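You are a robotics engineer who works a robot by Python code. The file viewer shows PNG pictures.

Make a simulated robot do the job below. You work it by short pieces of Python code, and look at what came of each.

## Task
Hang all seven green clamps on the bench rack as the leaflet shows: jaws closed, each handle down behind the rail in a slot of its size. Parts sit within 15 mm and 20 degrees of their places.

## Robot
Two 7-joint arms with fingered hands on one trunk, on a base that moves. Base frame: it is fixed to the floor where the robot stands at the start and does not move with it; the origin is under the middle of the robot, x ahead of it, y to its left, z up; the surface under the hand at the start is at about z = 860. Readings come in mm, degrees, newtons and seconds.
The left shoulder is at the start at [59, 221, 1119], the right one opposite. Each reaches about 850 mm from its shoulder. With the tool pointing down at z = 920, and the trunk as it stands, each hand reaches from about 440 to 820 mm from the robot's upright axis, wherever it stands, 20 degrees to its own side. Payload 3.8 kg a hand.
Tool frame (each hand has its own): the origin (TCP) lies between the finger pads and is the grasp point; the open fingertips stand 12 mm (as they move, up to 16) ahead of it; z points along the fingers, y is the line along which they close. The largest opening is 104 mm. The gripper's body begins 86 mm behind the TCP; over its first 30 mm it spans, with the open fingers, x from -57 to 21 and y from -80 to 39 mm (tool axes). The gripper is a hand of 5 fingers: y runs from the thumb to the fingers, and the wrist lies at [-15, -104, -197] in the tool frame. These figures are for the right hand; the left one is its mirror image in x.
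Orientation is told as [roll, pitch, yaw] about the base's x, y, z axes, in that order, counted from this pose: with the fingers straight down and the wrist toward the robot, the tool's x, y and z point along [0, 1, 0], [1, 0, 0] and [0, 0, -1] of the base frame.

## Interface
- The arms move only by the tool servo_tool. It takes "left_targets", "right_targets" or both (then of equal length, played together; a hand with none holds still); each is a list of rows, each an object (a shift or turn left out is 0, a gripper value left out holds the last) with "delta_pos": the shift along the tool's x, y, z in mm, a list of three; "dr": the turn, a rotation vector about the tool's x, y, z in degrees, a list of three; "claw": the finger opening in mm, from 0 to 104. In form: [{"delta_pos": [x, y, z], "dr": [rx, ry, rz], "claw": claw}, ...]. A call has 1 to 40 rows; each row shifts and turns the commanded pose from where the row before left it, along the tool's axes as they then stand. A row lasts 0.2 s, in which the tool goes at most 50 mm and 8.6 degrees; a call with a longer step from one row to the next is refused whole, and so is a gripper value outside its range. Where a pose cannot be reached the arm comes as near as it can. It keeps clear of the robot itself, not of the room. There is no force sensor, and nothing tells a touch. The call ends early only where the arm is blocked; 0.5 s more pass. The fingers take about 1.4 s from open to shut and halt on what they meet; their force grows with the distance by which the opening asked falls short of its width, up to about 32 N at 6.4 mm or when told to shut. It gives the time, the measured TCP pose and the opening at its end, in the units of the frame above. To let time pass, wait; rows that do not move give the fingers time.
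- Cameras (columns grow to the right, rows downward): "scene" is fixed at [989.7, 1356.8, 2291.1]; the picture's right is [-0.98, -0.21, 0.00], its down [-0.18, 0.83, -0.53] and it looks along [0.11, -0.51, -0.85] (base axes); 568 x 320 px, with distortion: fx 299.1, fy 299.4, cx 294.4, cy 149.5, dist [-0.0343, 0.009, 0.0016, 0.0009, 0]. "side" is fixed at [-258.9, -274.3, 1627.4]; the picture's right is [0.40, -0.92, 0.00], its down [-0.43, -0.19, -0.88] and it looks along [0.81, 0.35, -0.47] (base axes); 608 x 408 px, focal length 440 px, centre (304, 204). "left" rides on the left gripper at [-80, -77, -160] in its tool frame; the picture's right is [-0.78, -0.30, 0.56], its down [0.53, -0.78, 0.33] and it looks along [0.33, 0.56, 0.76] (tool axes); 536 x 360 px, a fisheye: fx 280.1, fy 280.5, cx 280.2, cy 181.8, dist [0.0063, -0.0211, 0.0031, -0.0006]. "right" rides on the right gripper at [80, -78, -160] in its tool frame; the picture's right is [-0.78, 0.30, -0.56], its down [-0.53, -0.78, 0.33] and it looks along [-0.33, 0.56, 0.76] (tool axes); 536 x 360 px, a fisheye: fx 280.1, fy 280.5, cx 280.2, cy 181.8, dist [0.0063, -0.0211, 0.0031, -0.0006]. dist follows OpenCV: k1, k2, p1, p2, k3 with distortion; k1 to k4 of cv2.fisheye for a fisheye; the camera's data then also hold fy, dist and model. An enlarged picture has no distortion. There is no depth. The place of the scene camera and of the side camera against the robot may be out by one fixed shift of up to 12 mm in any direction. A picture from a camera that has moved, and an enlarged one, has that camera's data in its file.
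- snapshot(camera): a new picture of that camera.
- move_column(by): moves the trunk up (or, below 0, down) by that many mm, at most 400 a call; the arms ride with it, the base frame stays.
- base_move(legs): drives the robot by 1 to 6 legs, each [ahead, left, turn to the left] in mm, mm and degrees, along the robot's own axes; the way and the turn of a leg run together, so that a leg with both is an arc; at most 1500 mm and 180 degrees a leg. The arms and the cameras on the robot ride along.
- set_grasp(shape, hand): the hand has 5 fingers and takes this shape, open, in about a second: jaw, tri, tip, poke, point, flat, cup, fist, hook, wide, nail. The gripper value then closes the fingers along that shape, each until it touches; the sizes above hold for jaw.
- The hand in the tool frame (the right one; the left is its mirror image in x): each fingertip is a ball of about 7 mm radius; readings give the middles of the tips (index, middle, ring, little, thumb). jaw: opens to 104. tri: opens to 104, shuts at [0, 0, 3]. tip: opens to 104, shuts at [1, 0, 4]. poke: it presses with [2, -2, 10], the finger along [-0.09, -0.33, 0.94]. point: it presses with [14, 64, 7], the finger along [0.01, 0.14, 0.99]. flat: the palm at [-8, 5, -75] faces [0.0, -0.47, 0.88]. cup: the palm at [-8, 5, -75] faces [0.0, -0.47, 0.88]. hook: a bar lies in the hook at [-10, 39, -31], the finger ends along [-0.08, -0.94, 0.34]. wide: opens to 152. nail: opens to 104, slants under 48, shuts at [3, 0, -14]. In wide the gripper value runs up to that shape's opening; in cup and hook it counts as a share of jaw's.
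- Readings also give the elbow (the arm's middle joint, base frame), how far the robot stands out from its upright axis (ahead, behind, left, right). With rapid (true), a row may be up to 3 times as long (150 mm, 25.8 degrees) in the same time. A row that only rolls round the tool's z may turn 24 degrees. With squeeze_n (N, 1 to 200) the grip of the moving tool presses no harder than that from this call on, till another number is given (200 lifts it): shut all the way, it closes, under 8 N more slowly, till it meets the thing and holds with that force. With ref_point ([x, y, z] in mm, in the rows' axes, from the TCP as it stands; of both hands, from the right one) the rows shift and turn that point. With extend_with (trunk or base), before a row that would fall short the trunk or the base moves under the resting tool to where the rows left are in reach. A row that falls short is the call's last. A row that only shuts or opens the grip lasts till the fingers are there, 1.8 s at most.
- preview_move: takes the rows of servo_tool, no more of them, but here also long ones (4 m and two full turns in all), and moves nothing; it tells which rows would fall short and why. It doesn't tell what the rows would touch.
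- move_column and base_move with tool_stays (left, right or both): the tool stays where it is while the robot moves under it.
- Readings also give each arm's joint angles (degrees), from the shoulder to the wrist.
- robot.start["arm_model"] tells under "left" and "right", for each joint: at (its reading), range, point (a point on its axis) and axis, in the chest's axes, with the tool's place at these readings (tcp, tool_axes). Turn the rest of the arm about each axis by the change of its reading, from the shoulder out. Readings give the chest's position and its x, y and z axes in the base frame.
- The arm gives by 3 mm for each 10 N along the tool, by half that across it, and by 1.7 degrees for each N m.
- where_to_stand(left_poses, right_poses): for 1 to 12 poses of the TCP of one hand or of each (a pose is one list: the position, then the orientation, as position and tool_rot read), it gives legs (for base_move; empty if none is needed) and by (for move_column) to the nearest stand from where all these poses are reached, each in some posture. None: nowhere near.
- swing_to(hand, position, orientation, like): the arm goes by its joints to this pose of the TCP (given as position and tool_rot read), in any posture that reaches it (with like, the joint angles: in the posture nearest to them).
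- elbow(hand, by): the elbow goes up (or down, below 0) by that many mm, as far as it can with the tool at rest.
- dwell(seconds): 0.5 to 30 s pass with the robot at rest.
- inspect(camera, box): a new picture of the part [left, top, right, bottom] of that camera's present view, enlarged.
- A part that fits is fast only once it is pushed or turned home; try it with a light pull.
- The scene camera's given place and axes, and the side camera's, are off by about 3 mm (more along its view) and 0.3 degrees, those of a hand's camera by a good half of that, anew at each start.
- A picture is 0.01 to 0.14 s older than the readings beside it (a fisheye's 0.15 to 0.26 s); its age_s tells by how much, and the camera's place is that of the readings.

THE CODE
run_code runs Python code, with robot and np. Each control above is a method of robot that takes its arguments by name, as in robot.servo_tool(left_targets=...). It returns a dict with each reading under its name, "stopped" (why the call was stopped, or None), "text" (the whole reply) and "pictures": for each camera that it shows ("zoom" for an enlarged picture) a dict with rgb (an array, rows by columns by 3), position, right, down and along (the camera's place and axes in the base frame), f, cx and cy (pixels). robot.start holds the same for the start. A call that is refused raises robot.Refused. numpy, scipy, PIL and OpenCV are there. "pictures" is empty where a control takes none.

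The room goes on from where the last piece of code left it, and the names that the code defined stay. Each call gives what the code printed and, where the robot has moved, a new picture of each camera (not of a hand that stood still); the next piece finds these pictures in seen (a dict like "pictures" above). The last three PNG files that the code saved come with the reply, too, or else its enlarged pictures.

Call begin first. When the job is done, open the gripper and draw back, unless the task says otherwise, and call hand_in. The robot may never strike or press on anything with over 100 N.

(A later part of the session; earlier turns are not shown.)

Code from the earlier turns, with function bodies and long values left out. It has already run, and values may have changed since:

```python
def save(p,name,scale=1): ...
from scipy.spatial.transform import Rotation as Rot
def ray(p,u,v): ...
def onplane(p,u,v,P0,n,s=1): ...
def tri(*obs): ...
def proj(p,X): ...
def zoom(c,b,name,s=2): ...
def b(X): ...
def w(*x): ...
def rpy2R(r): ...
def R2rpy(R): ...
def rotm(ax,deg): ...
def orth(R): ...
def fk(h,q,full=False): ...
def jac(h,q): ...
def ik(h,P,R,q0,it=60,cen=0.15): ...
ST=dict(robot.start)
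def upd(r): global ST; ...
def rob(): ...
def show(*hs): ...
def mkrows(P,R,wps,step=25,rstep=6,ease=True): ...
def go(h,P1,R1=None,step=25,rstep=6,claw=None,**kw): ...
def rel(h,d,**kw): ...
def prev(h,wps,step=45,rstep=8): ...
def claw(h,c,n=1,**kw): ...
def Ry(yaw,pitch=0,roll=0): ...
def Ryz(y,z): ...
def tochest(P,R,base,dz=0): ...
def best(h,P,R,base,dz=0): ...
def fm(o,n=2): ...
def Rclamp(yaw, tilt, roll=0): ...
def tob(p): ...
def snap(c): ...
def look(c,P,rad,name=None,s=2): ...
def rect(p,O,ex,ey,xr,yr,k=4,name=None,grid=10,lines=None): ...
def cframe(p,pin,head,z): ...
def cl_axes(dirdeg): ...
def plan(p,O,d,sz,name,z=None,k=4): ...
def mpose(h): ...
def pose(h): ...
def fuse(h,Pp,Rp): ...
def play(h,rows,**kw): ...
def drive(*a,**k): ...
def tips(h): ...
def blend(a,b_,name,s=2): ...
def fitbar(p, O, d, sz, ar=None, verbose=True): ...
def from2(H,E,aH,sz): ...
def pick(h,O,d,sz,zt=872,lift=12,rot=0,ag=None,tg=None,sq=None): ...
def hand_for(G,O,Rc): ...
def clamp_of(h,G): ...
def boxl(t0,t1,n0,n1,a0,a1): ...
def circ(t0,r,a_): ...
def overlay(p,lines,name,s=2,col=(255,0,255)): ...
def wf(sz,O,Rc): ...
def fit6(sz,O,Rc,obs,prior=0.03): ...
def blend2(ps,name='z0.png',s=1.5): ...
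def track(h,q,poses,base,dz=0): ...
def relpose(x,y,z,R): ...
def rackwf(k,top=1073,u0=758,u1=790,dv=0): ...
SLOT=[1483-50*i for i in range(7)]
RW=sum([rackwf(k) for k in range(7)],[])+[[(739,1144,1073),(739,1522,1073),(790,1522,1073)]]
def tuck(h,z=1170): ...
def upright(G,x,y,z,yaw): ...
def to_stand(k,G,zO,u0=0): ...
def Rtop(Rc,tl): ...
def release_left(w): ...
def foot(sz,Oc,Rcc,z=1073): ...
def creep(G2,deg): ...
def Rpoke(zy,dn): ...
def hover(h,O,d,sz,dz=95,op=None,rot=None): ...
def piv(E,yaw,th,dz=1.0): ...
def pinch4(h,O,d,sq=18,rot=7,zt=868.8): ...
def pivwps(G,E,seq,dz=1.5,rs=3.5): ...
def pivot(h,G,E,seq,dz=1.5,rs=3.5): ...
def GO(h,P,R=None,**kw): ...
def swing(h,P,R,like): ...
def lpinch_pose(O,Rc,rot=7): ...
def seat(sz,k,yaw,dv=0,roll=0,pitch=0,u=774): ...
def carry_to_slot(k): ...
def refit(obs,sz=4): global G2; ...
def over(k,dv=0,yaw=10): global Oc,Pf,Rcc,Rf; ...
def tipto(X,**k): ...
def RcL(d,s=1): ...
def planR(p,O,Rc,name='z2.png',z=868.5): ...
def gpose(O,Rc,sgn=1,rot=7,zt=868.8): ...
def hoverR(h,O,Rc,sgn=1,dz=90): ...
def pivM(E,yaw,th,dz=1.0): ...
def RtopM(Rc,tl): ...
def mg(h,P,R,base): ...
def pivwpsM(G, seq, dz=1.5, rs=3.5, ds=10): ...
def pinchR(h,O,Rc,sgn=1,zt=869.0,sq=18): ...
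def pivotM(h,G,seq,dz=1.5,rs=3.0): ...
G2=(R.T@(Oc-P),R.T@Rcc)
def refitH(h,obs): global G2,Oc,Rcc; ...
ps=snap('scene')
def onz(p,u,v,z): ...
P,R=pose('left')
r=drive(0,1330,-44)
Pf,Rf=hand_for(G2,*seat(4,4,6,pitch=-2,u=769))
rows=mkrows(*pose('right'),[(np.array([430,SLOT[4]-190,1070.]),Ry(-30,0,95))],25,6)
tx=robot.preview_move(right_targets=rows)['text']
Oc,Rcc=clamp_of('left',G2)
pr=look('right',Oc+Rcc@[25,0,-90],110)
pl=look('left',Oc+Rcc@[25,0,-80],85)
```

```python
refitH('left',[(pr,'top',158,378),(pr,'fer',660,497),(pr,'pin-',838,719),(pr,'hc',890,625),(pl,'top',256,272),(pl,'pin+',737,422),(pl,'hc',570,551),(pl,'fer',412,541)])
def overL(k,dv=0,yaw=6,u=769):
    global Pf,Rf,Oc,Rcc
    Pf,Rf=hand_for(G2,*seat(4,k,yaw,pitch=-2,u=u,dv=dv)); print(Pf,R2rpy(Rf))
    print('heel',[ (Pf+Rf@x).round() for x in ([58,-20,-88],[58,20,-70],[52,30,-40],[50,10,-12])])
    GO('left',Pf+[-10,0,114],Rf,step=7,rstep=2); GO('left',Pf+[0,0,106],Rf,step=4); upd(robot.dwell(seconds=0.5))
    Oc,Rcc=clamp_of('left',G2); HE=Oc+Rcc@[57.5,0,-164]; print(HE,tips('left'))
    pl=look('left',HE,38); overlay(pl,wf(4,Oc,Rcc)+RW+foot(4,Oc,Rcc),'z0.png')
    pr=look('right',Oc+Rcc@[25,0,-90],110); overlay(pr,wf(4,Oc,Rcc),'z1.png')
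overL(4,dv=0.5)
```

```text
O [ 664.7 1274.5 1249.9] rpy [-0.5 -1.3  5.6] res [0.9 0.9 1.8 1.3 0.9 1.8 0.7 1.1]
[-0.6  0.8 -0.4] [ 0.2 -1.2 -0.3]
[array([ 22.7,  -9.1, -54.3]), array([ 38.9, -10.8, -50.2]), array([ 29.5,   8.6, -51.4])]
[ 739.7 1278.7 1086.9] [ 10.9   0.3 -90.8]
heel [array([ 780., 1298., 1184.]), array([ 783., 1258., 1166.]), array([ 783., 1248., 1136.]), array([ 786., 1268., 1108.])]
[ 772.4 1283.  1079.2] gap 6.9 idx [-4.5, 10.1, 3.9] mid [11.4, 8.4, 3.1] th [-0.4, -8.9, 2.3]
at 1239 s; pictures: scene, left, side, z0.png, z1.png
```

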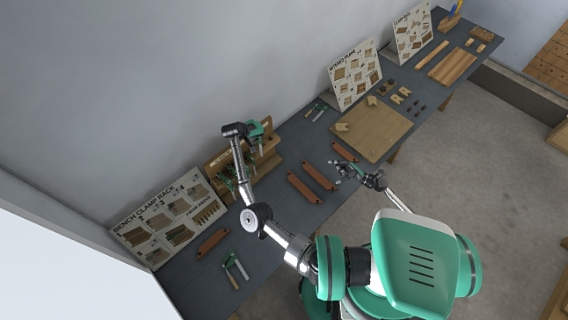

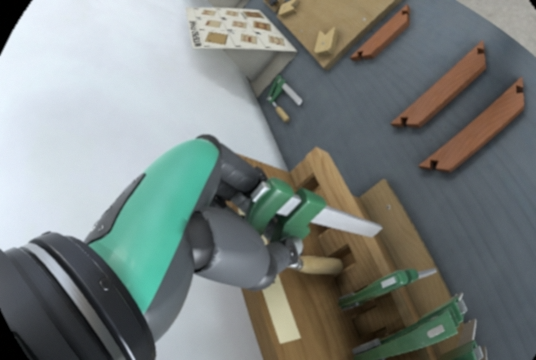

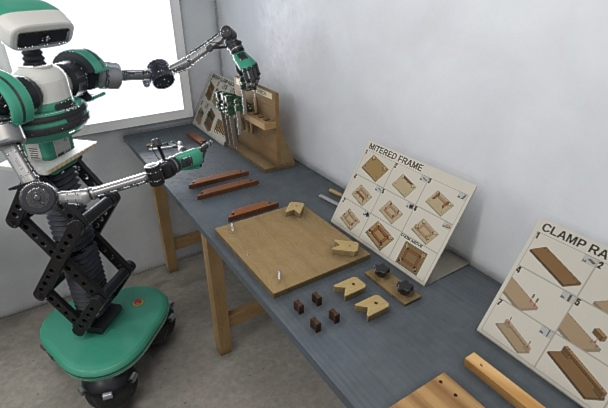

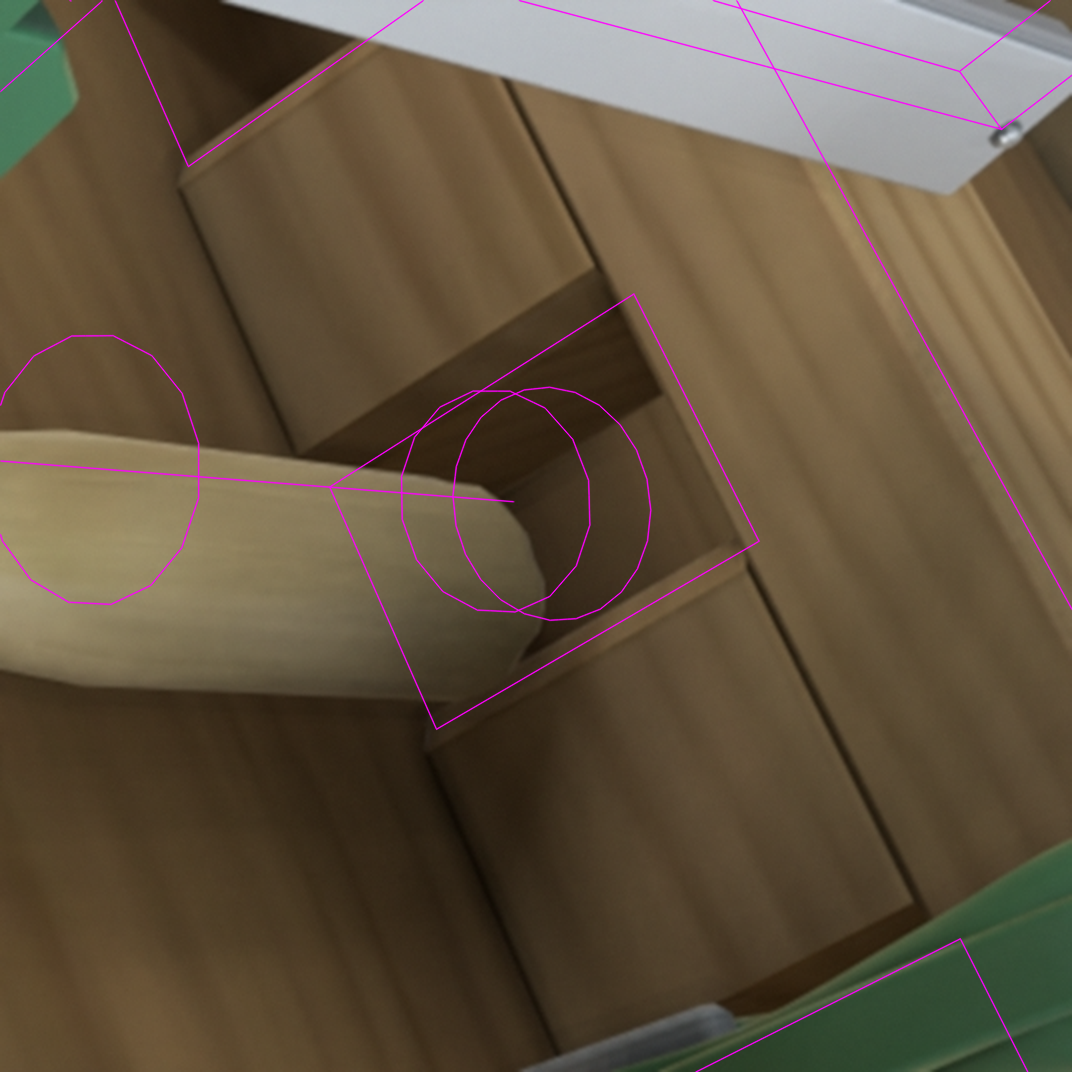

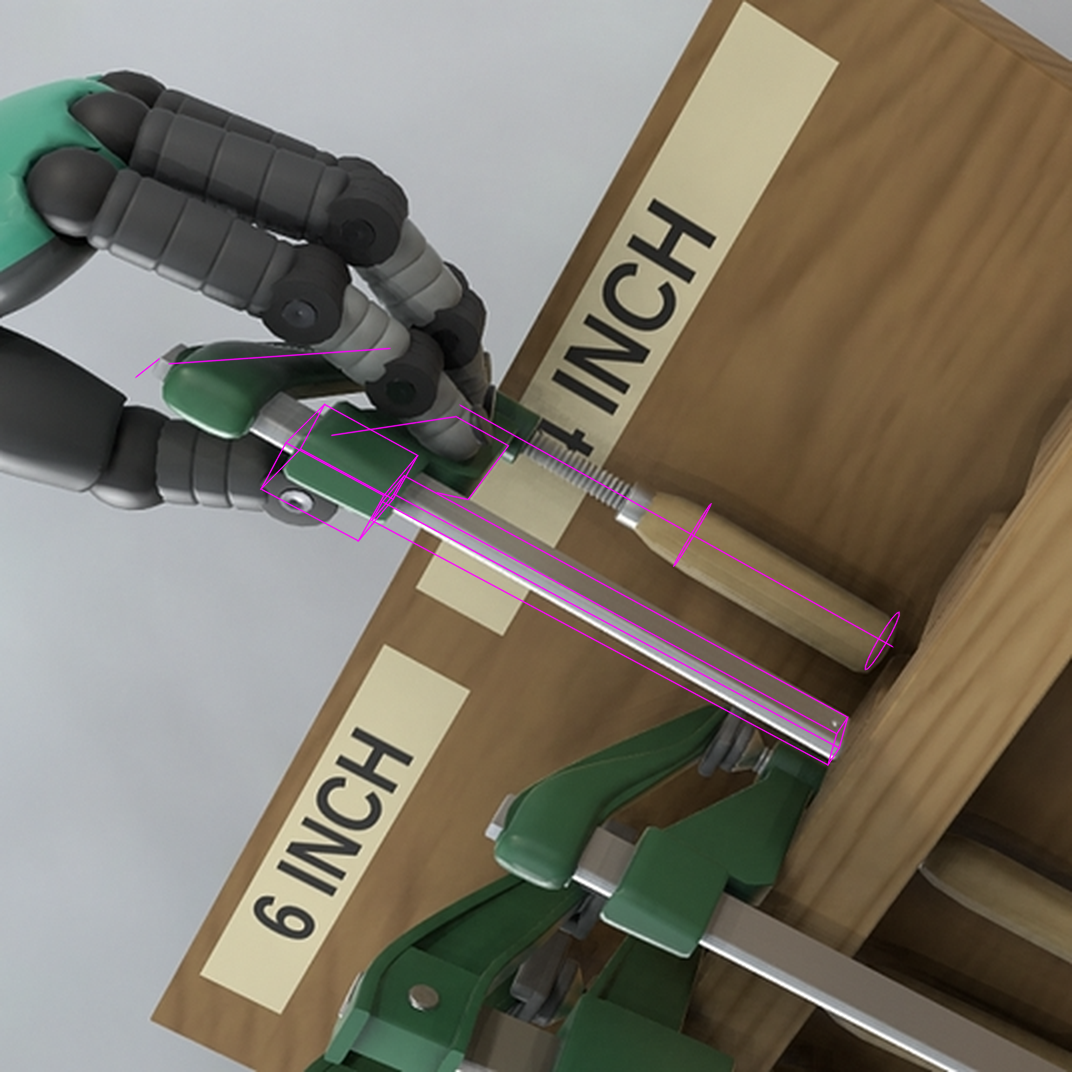

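```python
upd(robot.dwell(seconds=2)); print(tips('left'))
pl=look('left',Oc+Rcc@[25,0,-80],85); overlay(pl,wf(4,Oc,Rcc)+RW,'z0.png')
pr=look('right',Oc+Rcc@[25,0,-90],110); overlay(pr,wf(4,Oc,Rcc),'z1.png')
```

```text
gap 7.0 idx [-5.9, 10.8, 3.4] mid [11.4, 8.4, 3.1] th [-0.4, -8.9, 2.3]
at 1241 s; pictures: scene, side, z0.png, z1.png
```

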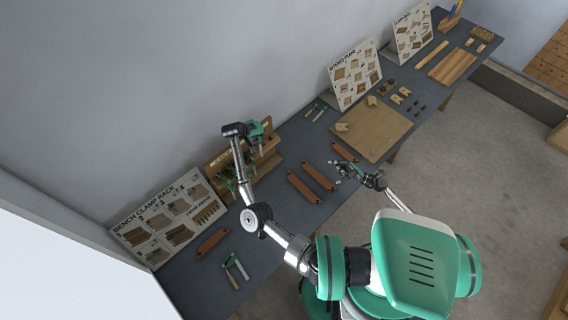

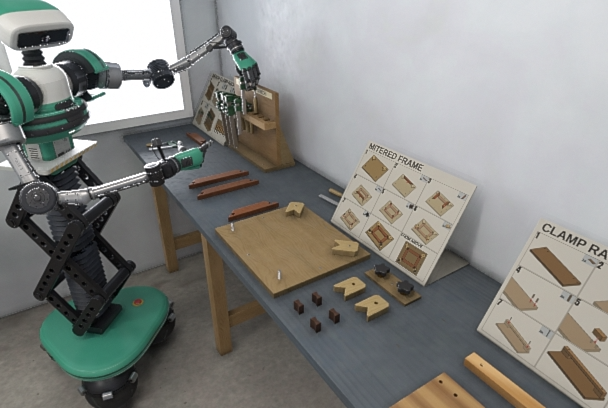

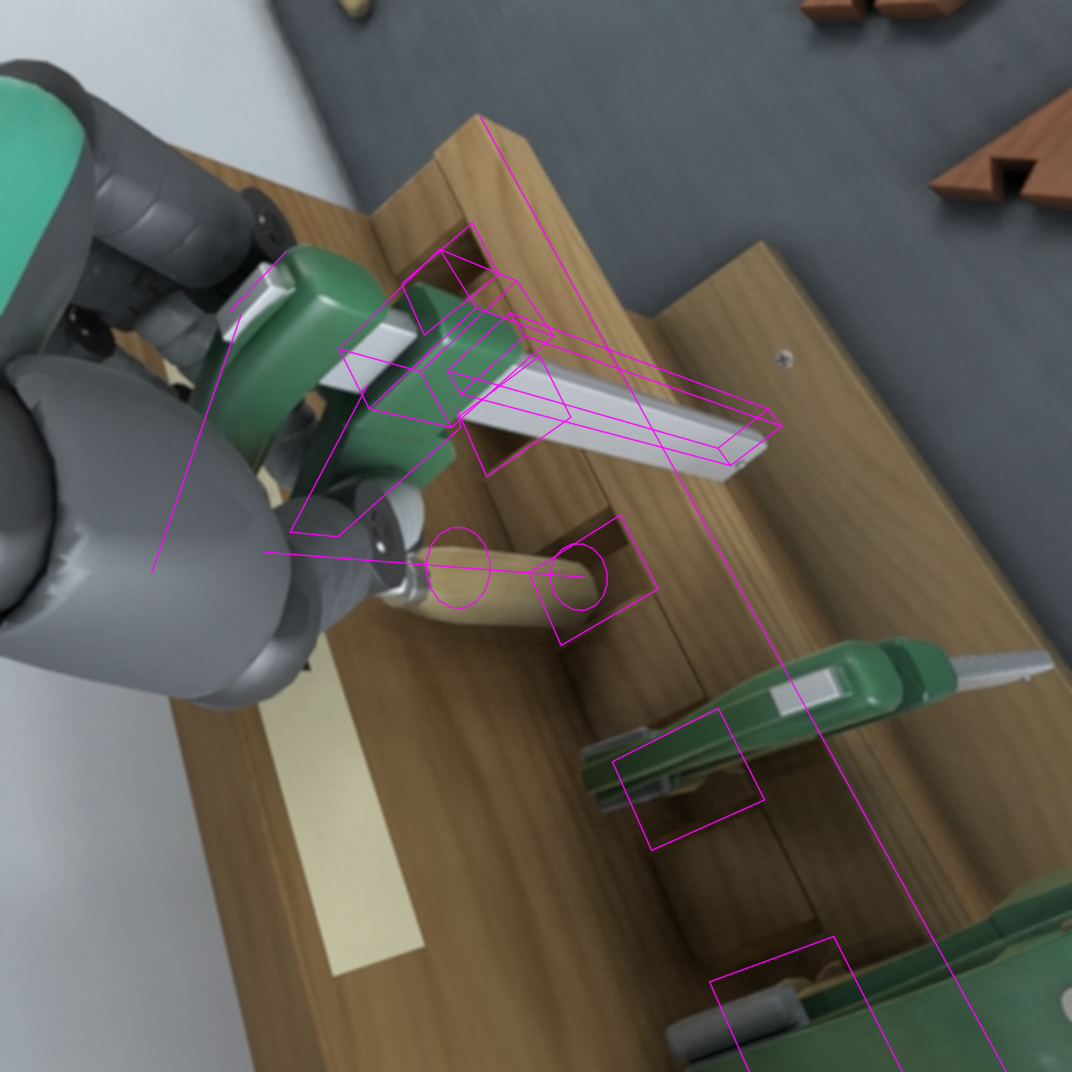

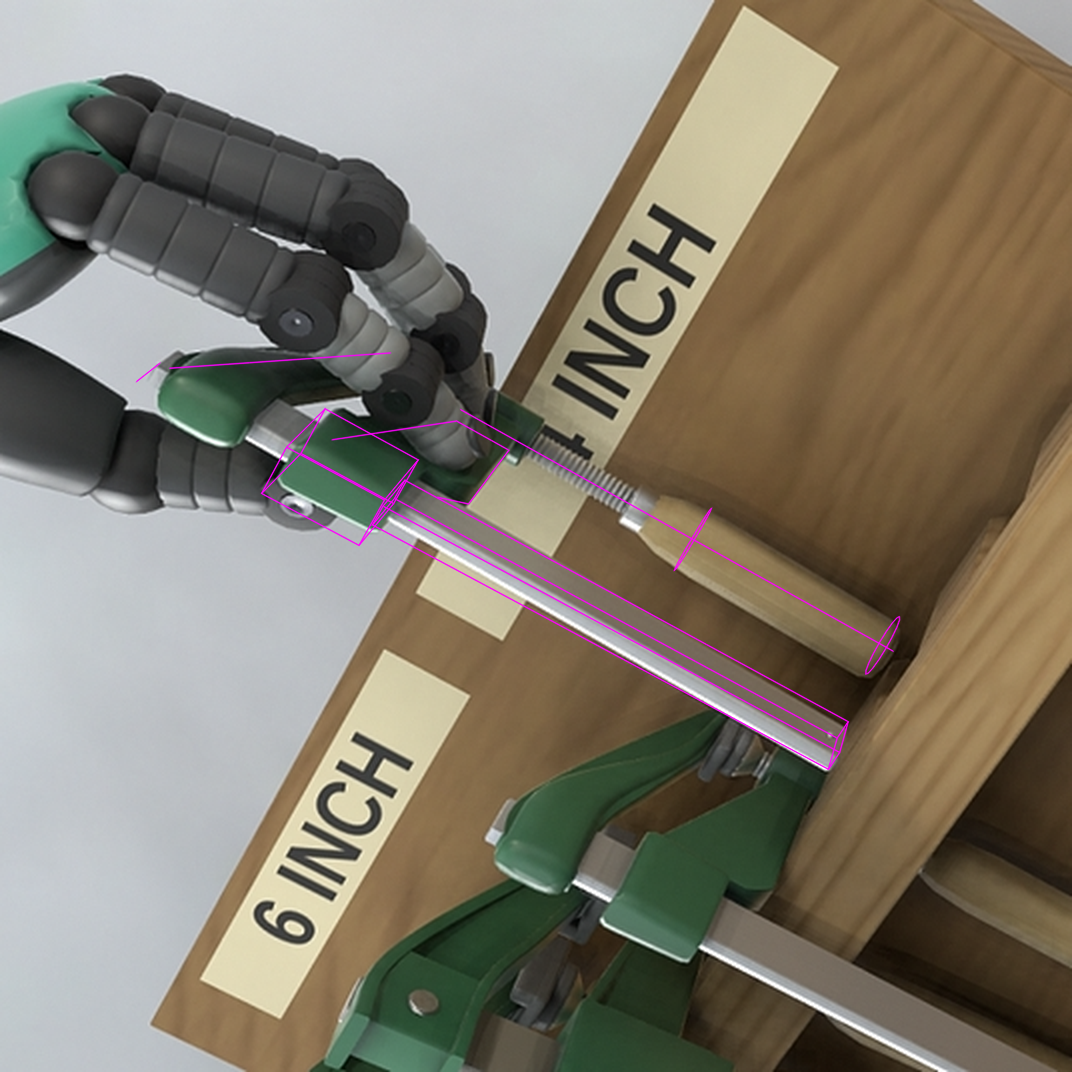

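```python
print(mpose('left')[0]-pose('left')[0],np.degrees(Rot.from_matrix(mpose('left')[1]@pose('left')[1].T).as_rotvec()))
refitH('left',[(pr,'top',157,372),(pr,'fer',638,510),(pr,'pin-',830,735),(pr,'hc',878,647),(pl,'top',251,302),(pl,'pin+',740,464),(pl,'hc',567,594),(pl,'fer',402,583)])
print(Oc+Rcc@[57.5,0,-164])
Pf,Rf=hand_for(G2,*seat(4,4,6,pitch=-2,u=769,dv=0.5)); print(Pf,R2rpy(Rf))
GO('left',Pf+[0,0,104],Rf,step=3,rstep=1); upd(robot.dwell(seconds=0.5))
Oc,Rcc=clamp_of('left',G2); HE=Oc+Rcc@[57.5,0,-164]; print(HE,tips('left'))
pl=look('left',HE,38); overlay(pl,wf(4,Oc,Rcc)+RW+foot(4,Oc,Rcc),'z0.png')
```

```text
[ 0.2 -0.4 -0.3] [ 0.1  0.1 -0. ]
O [ 713.2 1277.2 1240.5] rpy [ 0.9 -2.2  5.8] res [0.9 0.5 1.5 1.5 0.4 1.  0.3 1.5]
[ 0.9 -0.2 -0.2] [ 3.6  0.5 -0.7]
[array([ 18.2, -11.6, -52.6]), array([ 35.4, -11.1, -49.6]), array([ 25.7,   7.4, -50.9])]
[ 776.3 1286.1 1078.8]
[ 736.  1277.1 1087.4] [ 10.8  -0.6 -90.7]
[ 772.7 1282.5 1077.2] gap 7.0 idx [-5.9, 10.8, 3.4] mid [11.4, 8.4, 3.1] th [-0.4, -8.9, 2.3]
at 1242 s; pictures: scene, left, side, z0.png
```

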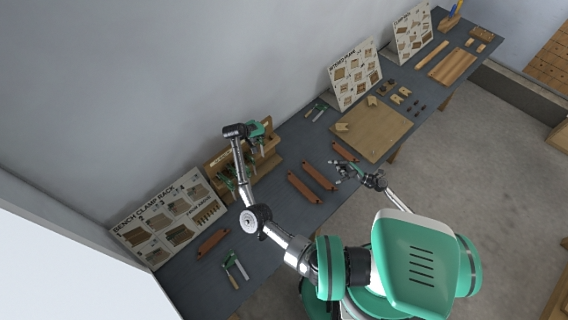

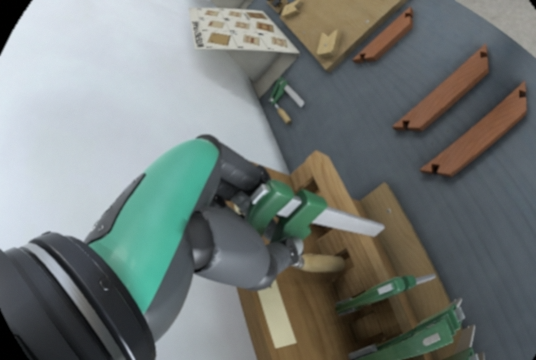

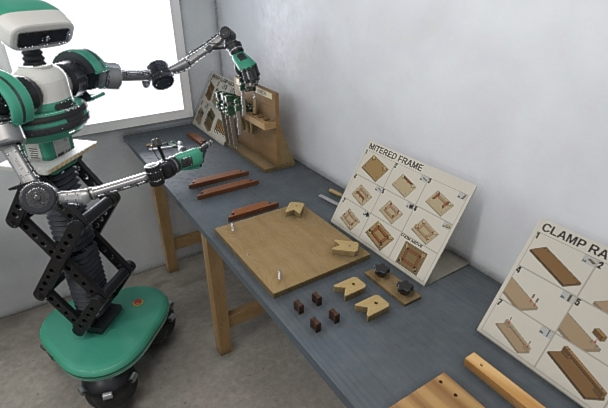

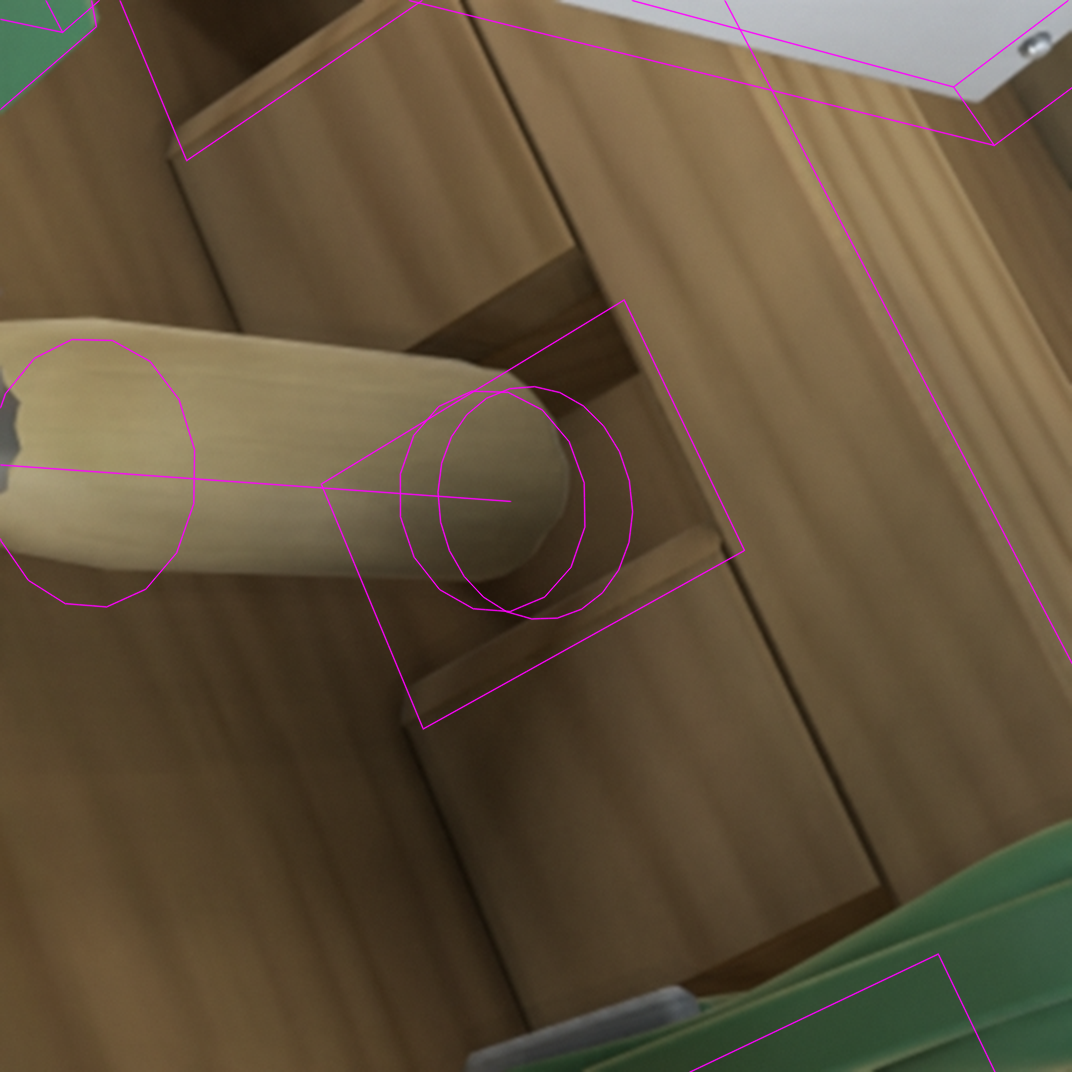

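```python
GO('left',Pf+[0,0,85],Rf,step=3); upd(robot.dwell(seconds=0.5)); print(tips('left'),mpose('left')[0]-Pf)
Oc,Rcc=clamp_of('left',G2); pl=look('left',Oc+Rcc@[25,0,-80],85); overlay(pl,wf(4,Oc,Rcc)+RW,'z0.png')
pr=look('right',Oc+Rcc@[25,0,-90],110); overlay(pr,wf(4,Oc,Rcc),'z1.png')
```

```text
gap 7.0 idx [-5.9, 10.8, 3.4] mid [11.4, 8.4, 3.1] th [-0.4, -8.9, 2.3] [ 0.3 -1.9 85.7]
at 1245 s; pictures: scene, left, side, z0.png, z1.png
```

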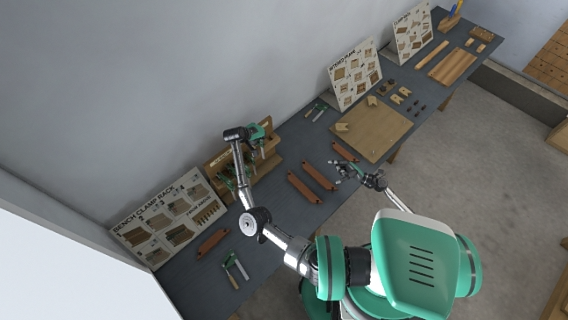

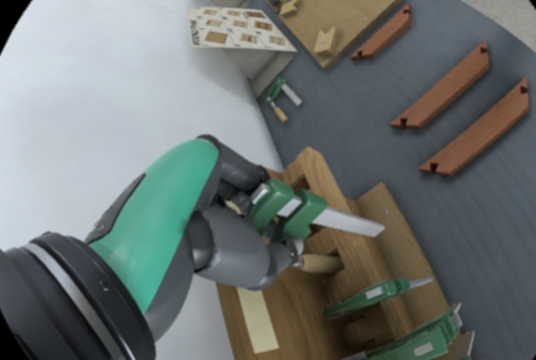

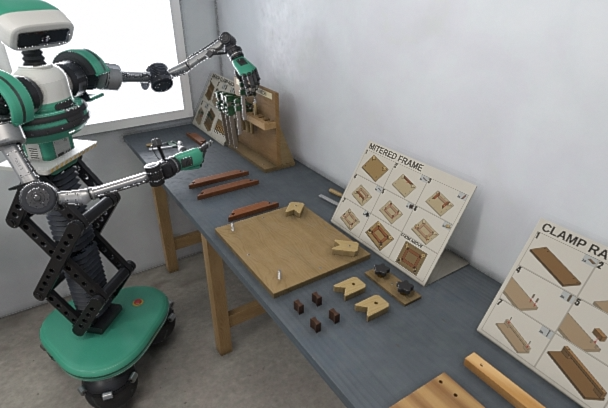

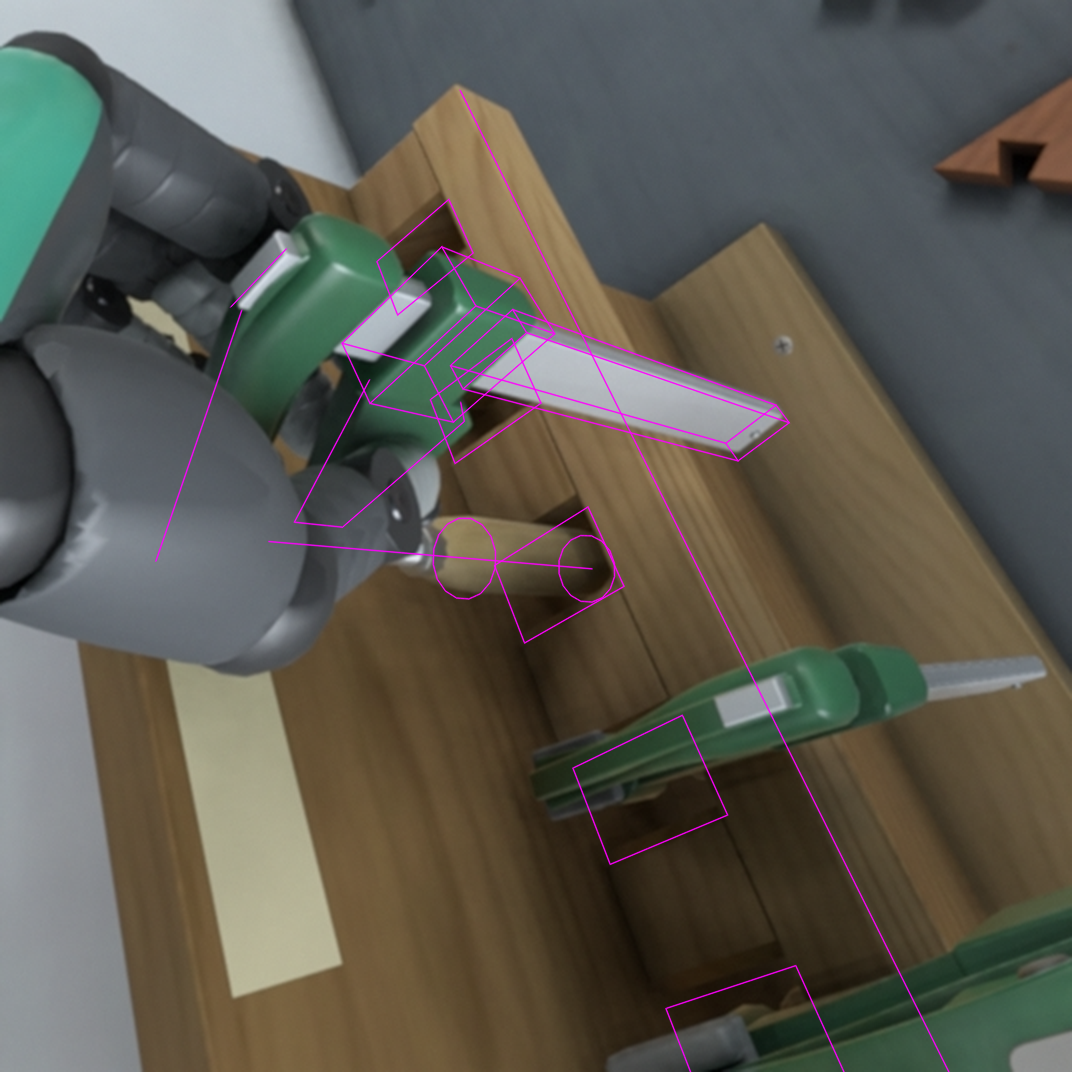

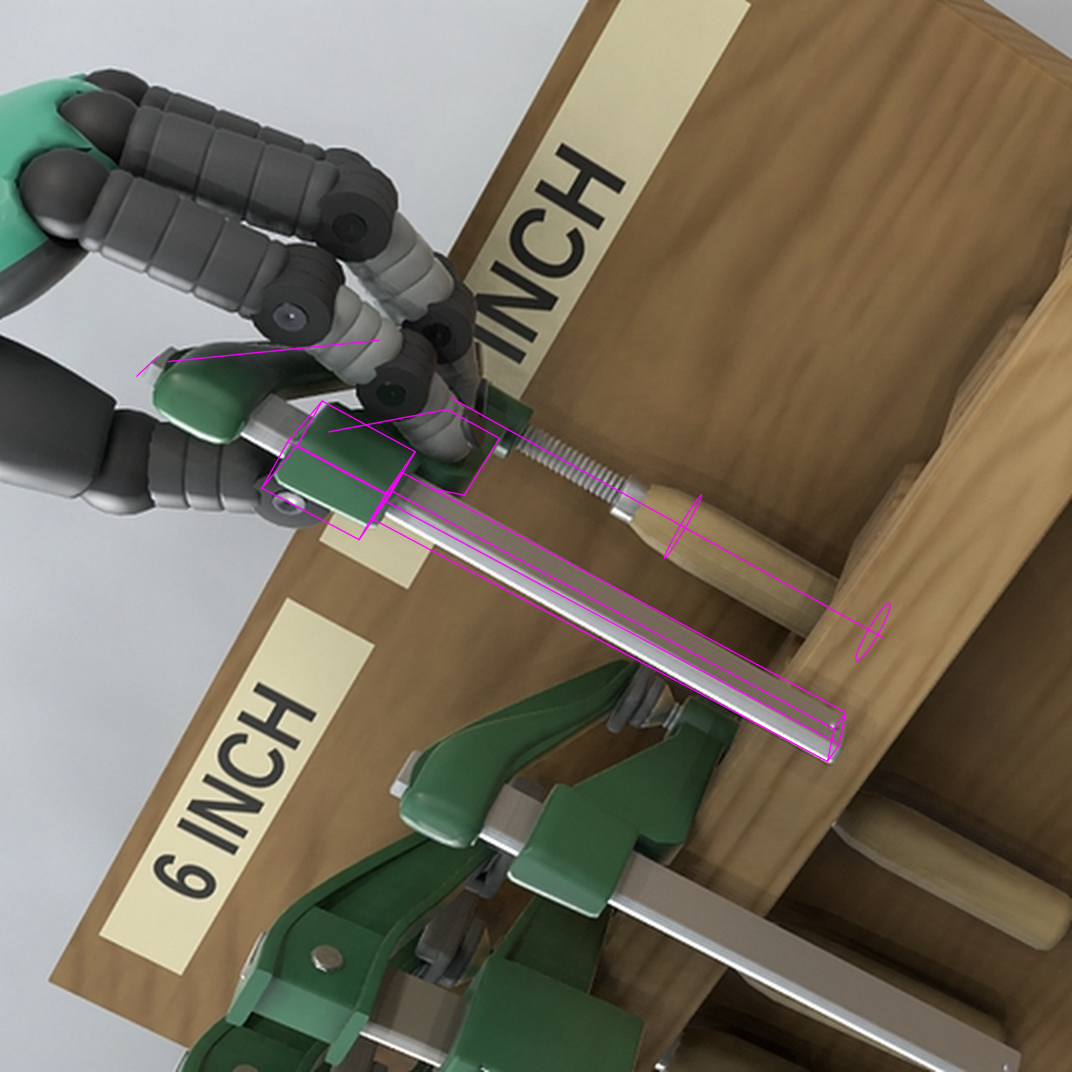

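```python
Pf=Pf+[1.5,0,0]
GO('left',Pf+[0,0,45],Rf,step=4); print(tips('left'),mpose('left')[0]-Pf); GO('left',Pf+[0,0,12],Rf,step=3); upd(robot.dwell(seconds=0.5)); print(tips('left'),mpose('left')[0]-Pf)
Oc,Rcc=clamp_of('left',G2); pl=look('left',Oc+Rcc@[25,15,-50],85); overlay(pl,wf(4,Oc,Rcc)+RW,'z0.png')
pr=look('right',Oc+Rcc@[25,10,-50],100); overlay(pr,wf(4,Oc,Rcc),'z1.png')
```

```text
gap 7.0 idx [-5.9, 10.8, 3.4] mid [11.4, 8.4, 3.1] th [-0.4, -8.9, 2.3] [ 0.5 -0.4 44.1]
gap 7.0 idx [-5.9, 10.8, 3.4] mid [11.5, 8.8, 3.1] th [-0.4, -8.9, 2.3] [-1.3 -2.3 11.7]
at 1251 s; pictures: scene, left, side, z0.png, z1.png
```

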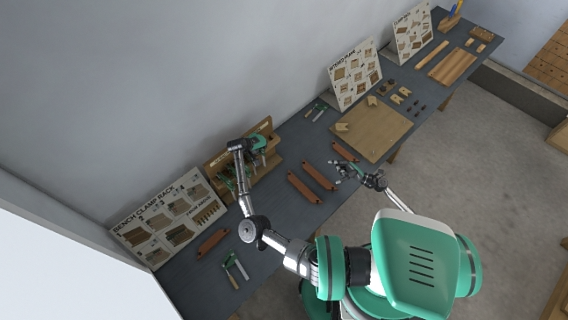

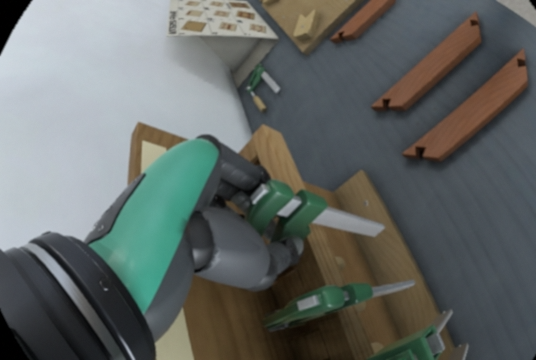

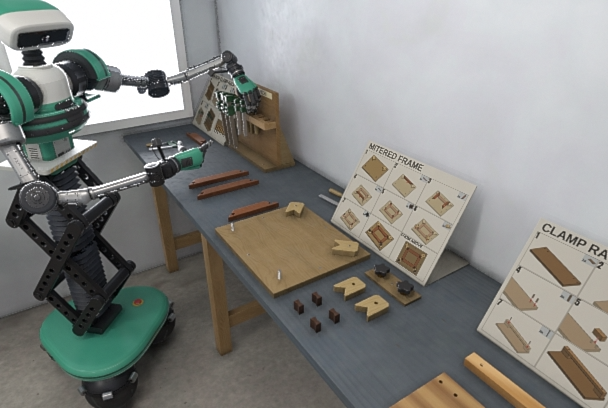

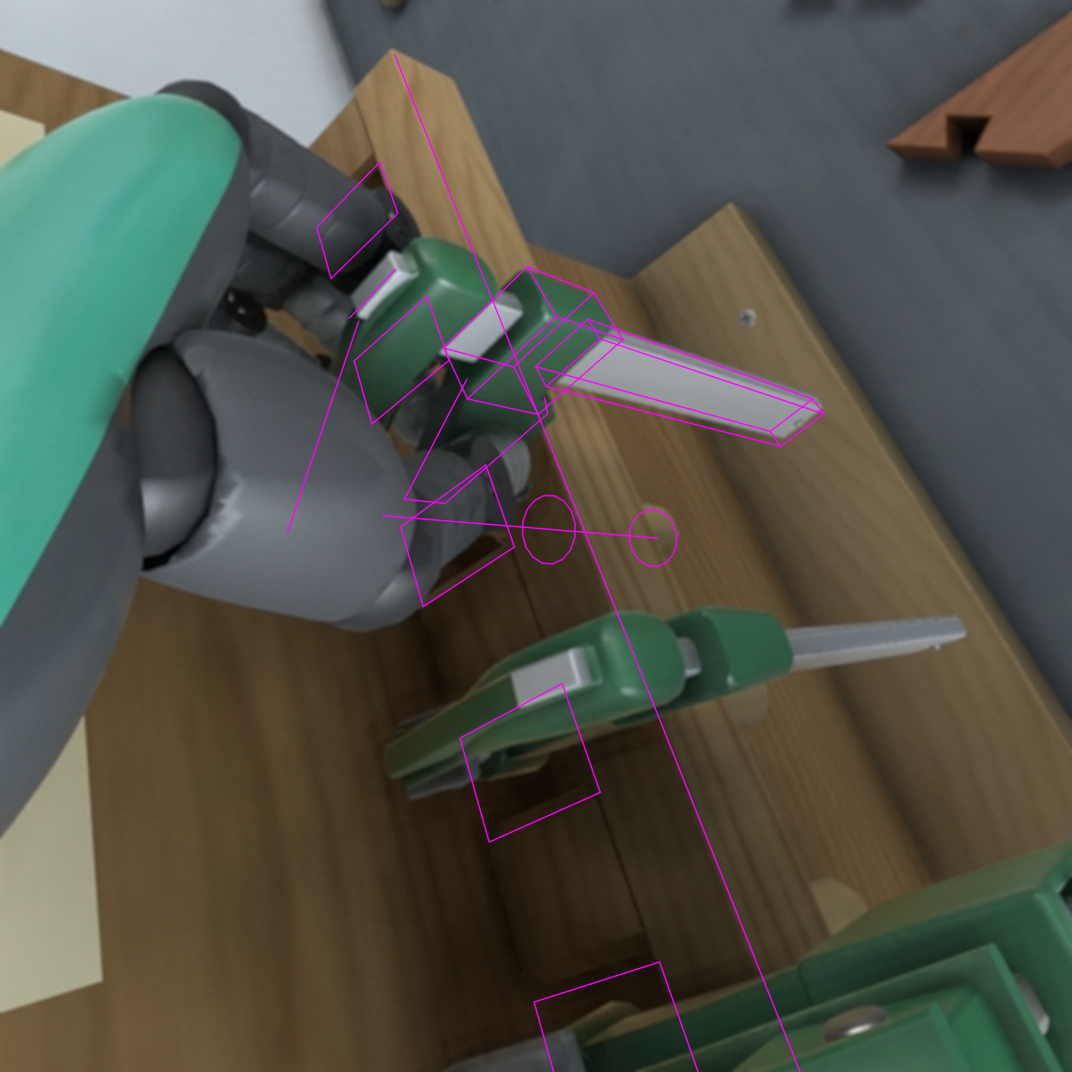

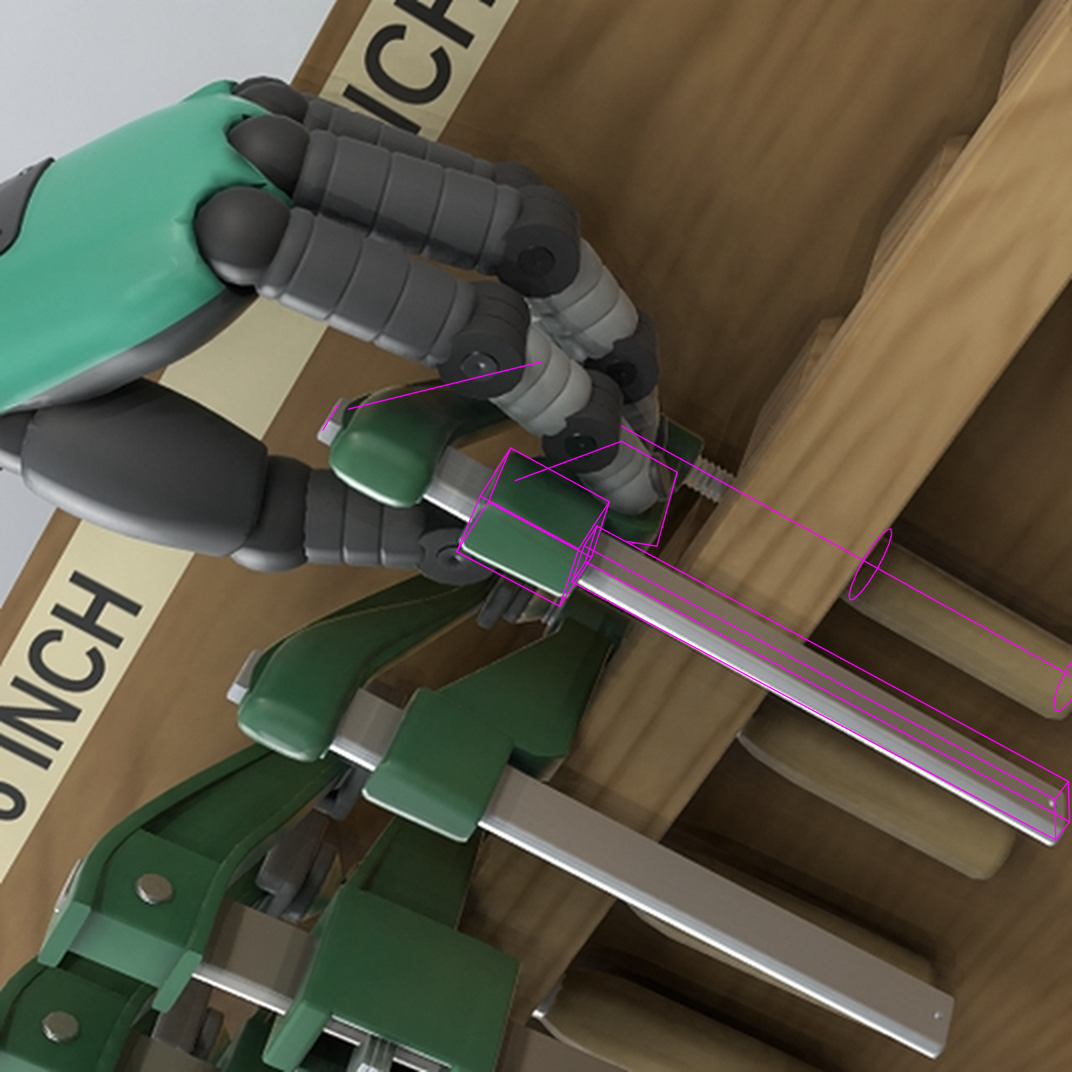

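```python
Pf,Rf=hand_for(G2,*seat(4,4,0.5,pitch=-2,u=770,dv=1.0))
GO('left',Pf+[0,0,8],Rf,step=2,rstep=1.2); GO('left',Pf+[0,0,-2.5],Rf,step=2); upd(robot.dwell(seconds=0.5)); print(tips('left'),mpose('left')[0]-Pf)
Oc,Rcc=clamp_of('left',G2); pr=look('right',Oc+Rcc@[25,10,-60],100); overlay(pr,wf(4,Oc,Rcc),'z2.png')
claw('left',12,n=3,squeeze_n=200); print(tips('left')); claw('left',16,n=3); upd(robot.dwell(seconds=0.5)); print(tips('left'))
pl=look('left',Oc+Rcc@[25,15,-50],85); overlay(pl,wf(4,Oc,Rcc)+RW,'z0.png')
pr=look('right',Oc+Rcc@[25,10,-60],100); overlay(pr,wf(4,Oc,Rcc),'z1.png')
```

```text
gap 7.4 idx [-5.9, 10.8, 3.4] mid [11.5, 8.8, 3.1] th [-0.4, -8.9, 2.3] [-0.6  0.6  1.2]
gap 13.9 idx [-5.7, 13.4, 4.5] mid [12.0, 12.3, 3.5] th [-0.9, -11.0, 1.0]
gap 17.0 idx [-6.1, 15.1, 3.8] mid [10.8, 13.0, 2.5] th [-1.1, -12.0, 1.2]
at 1259 s; pictures: scene, left, side, z2.png, z0.png, z1.png
```

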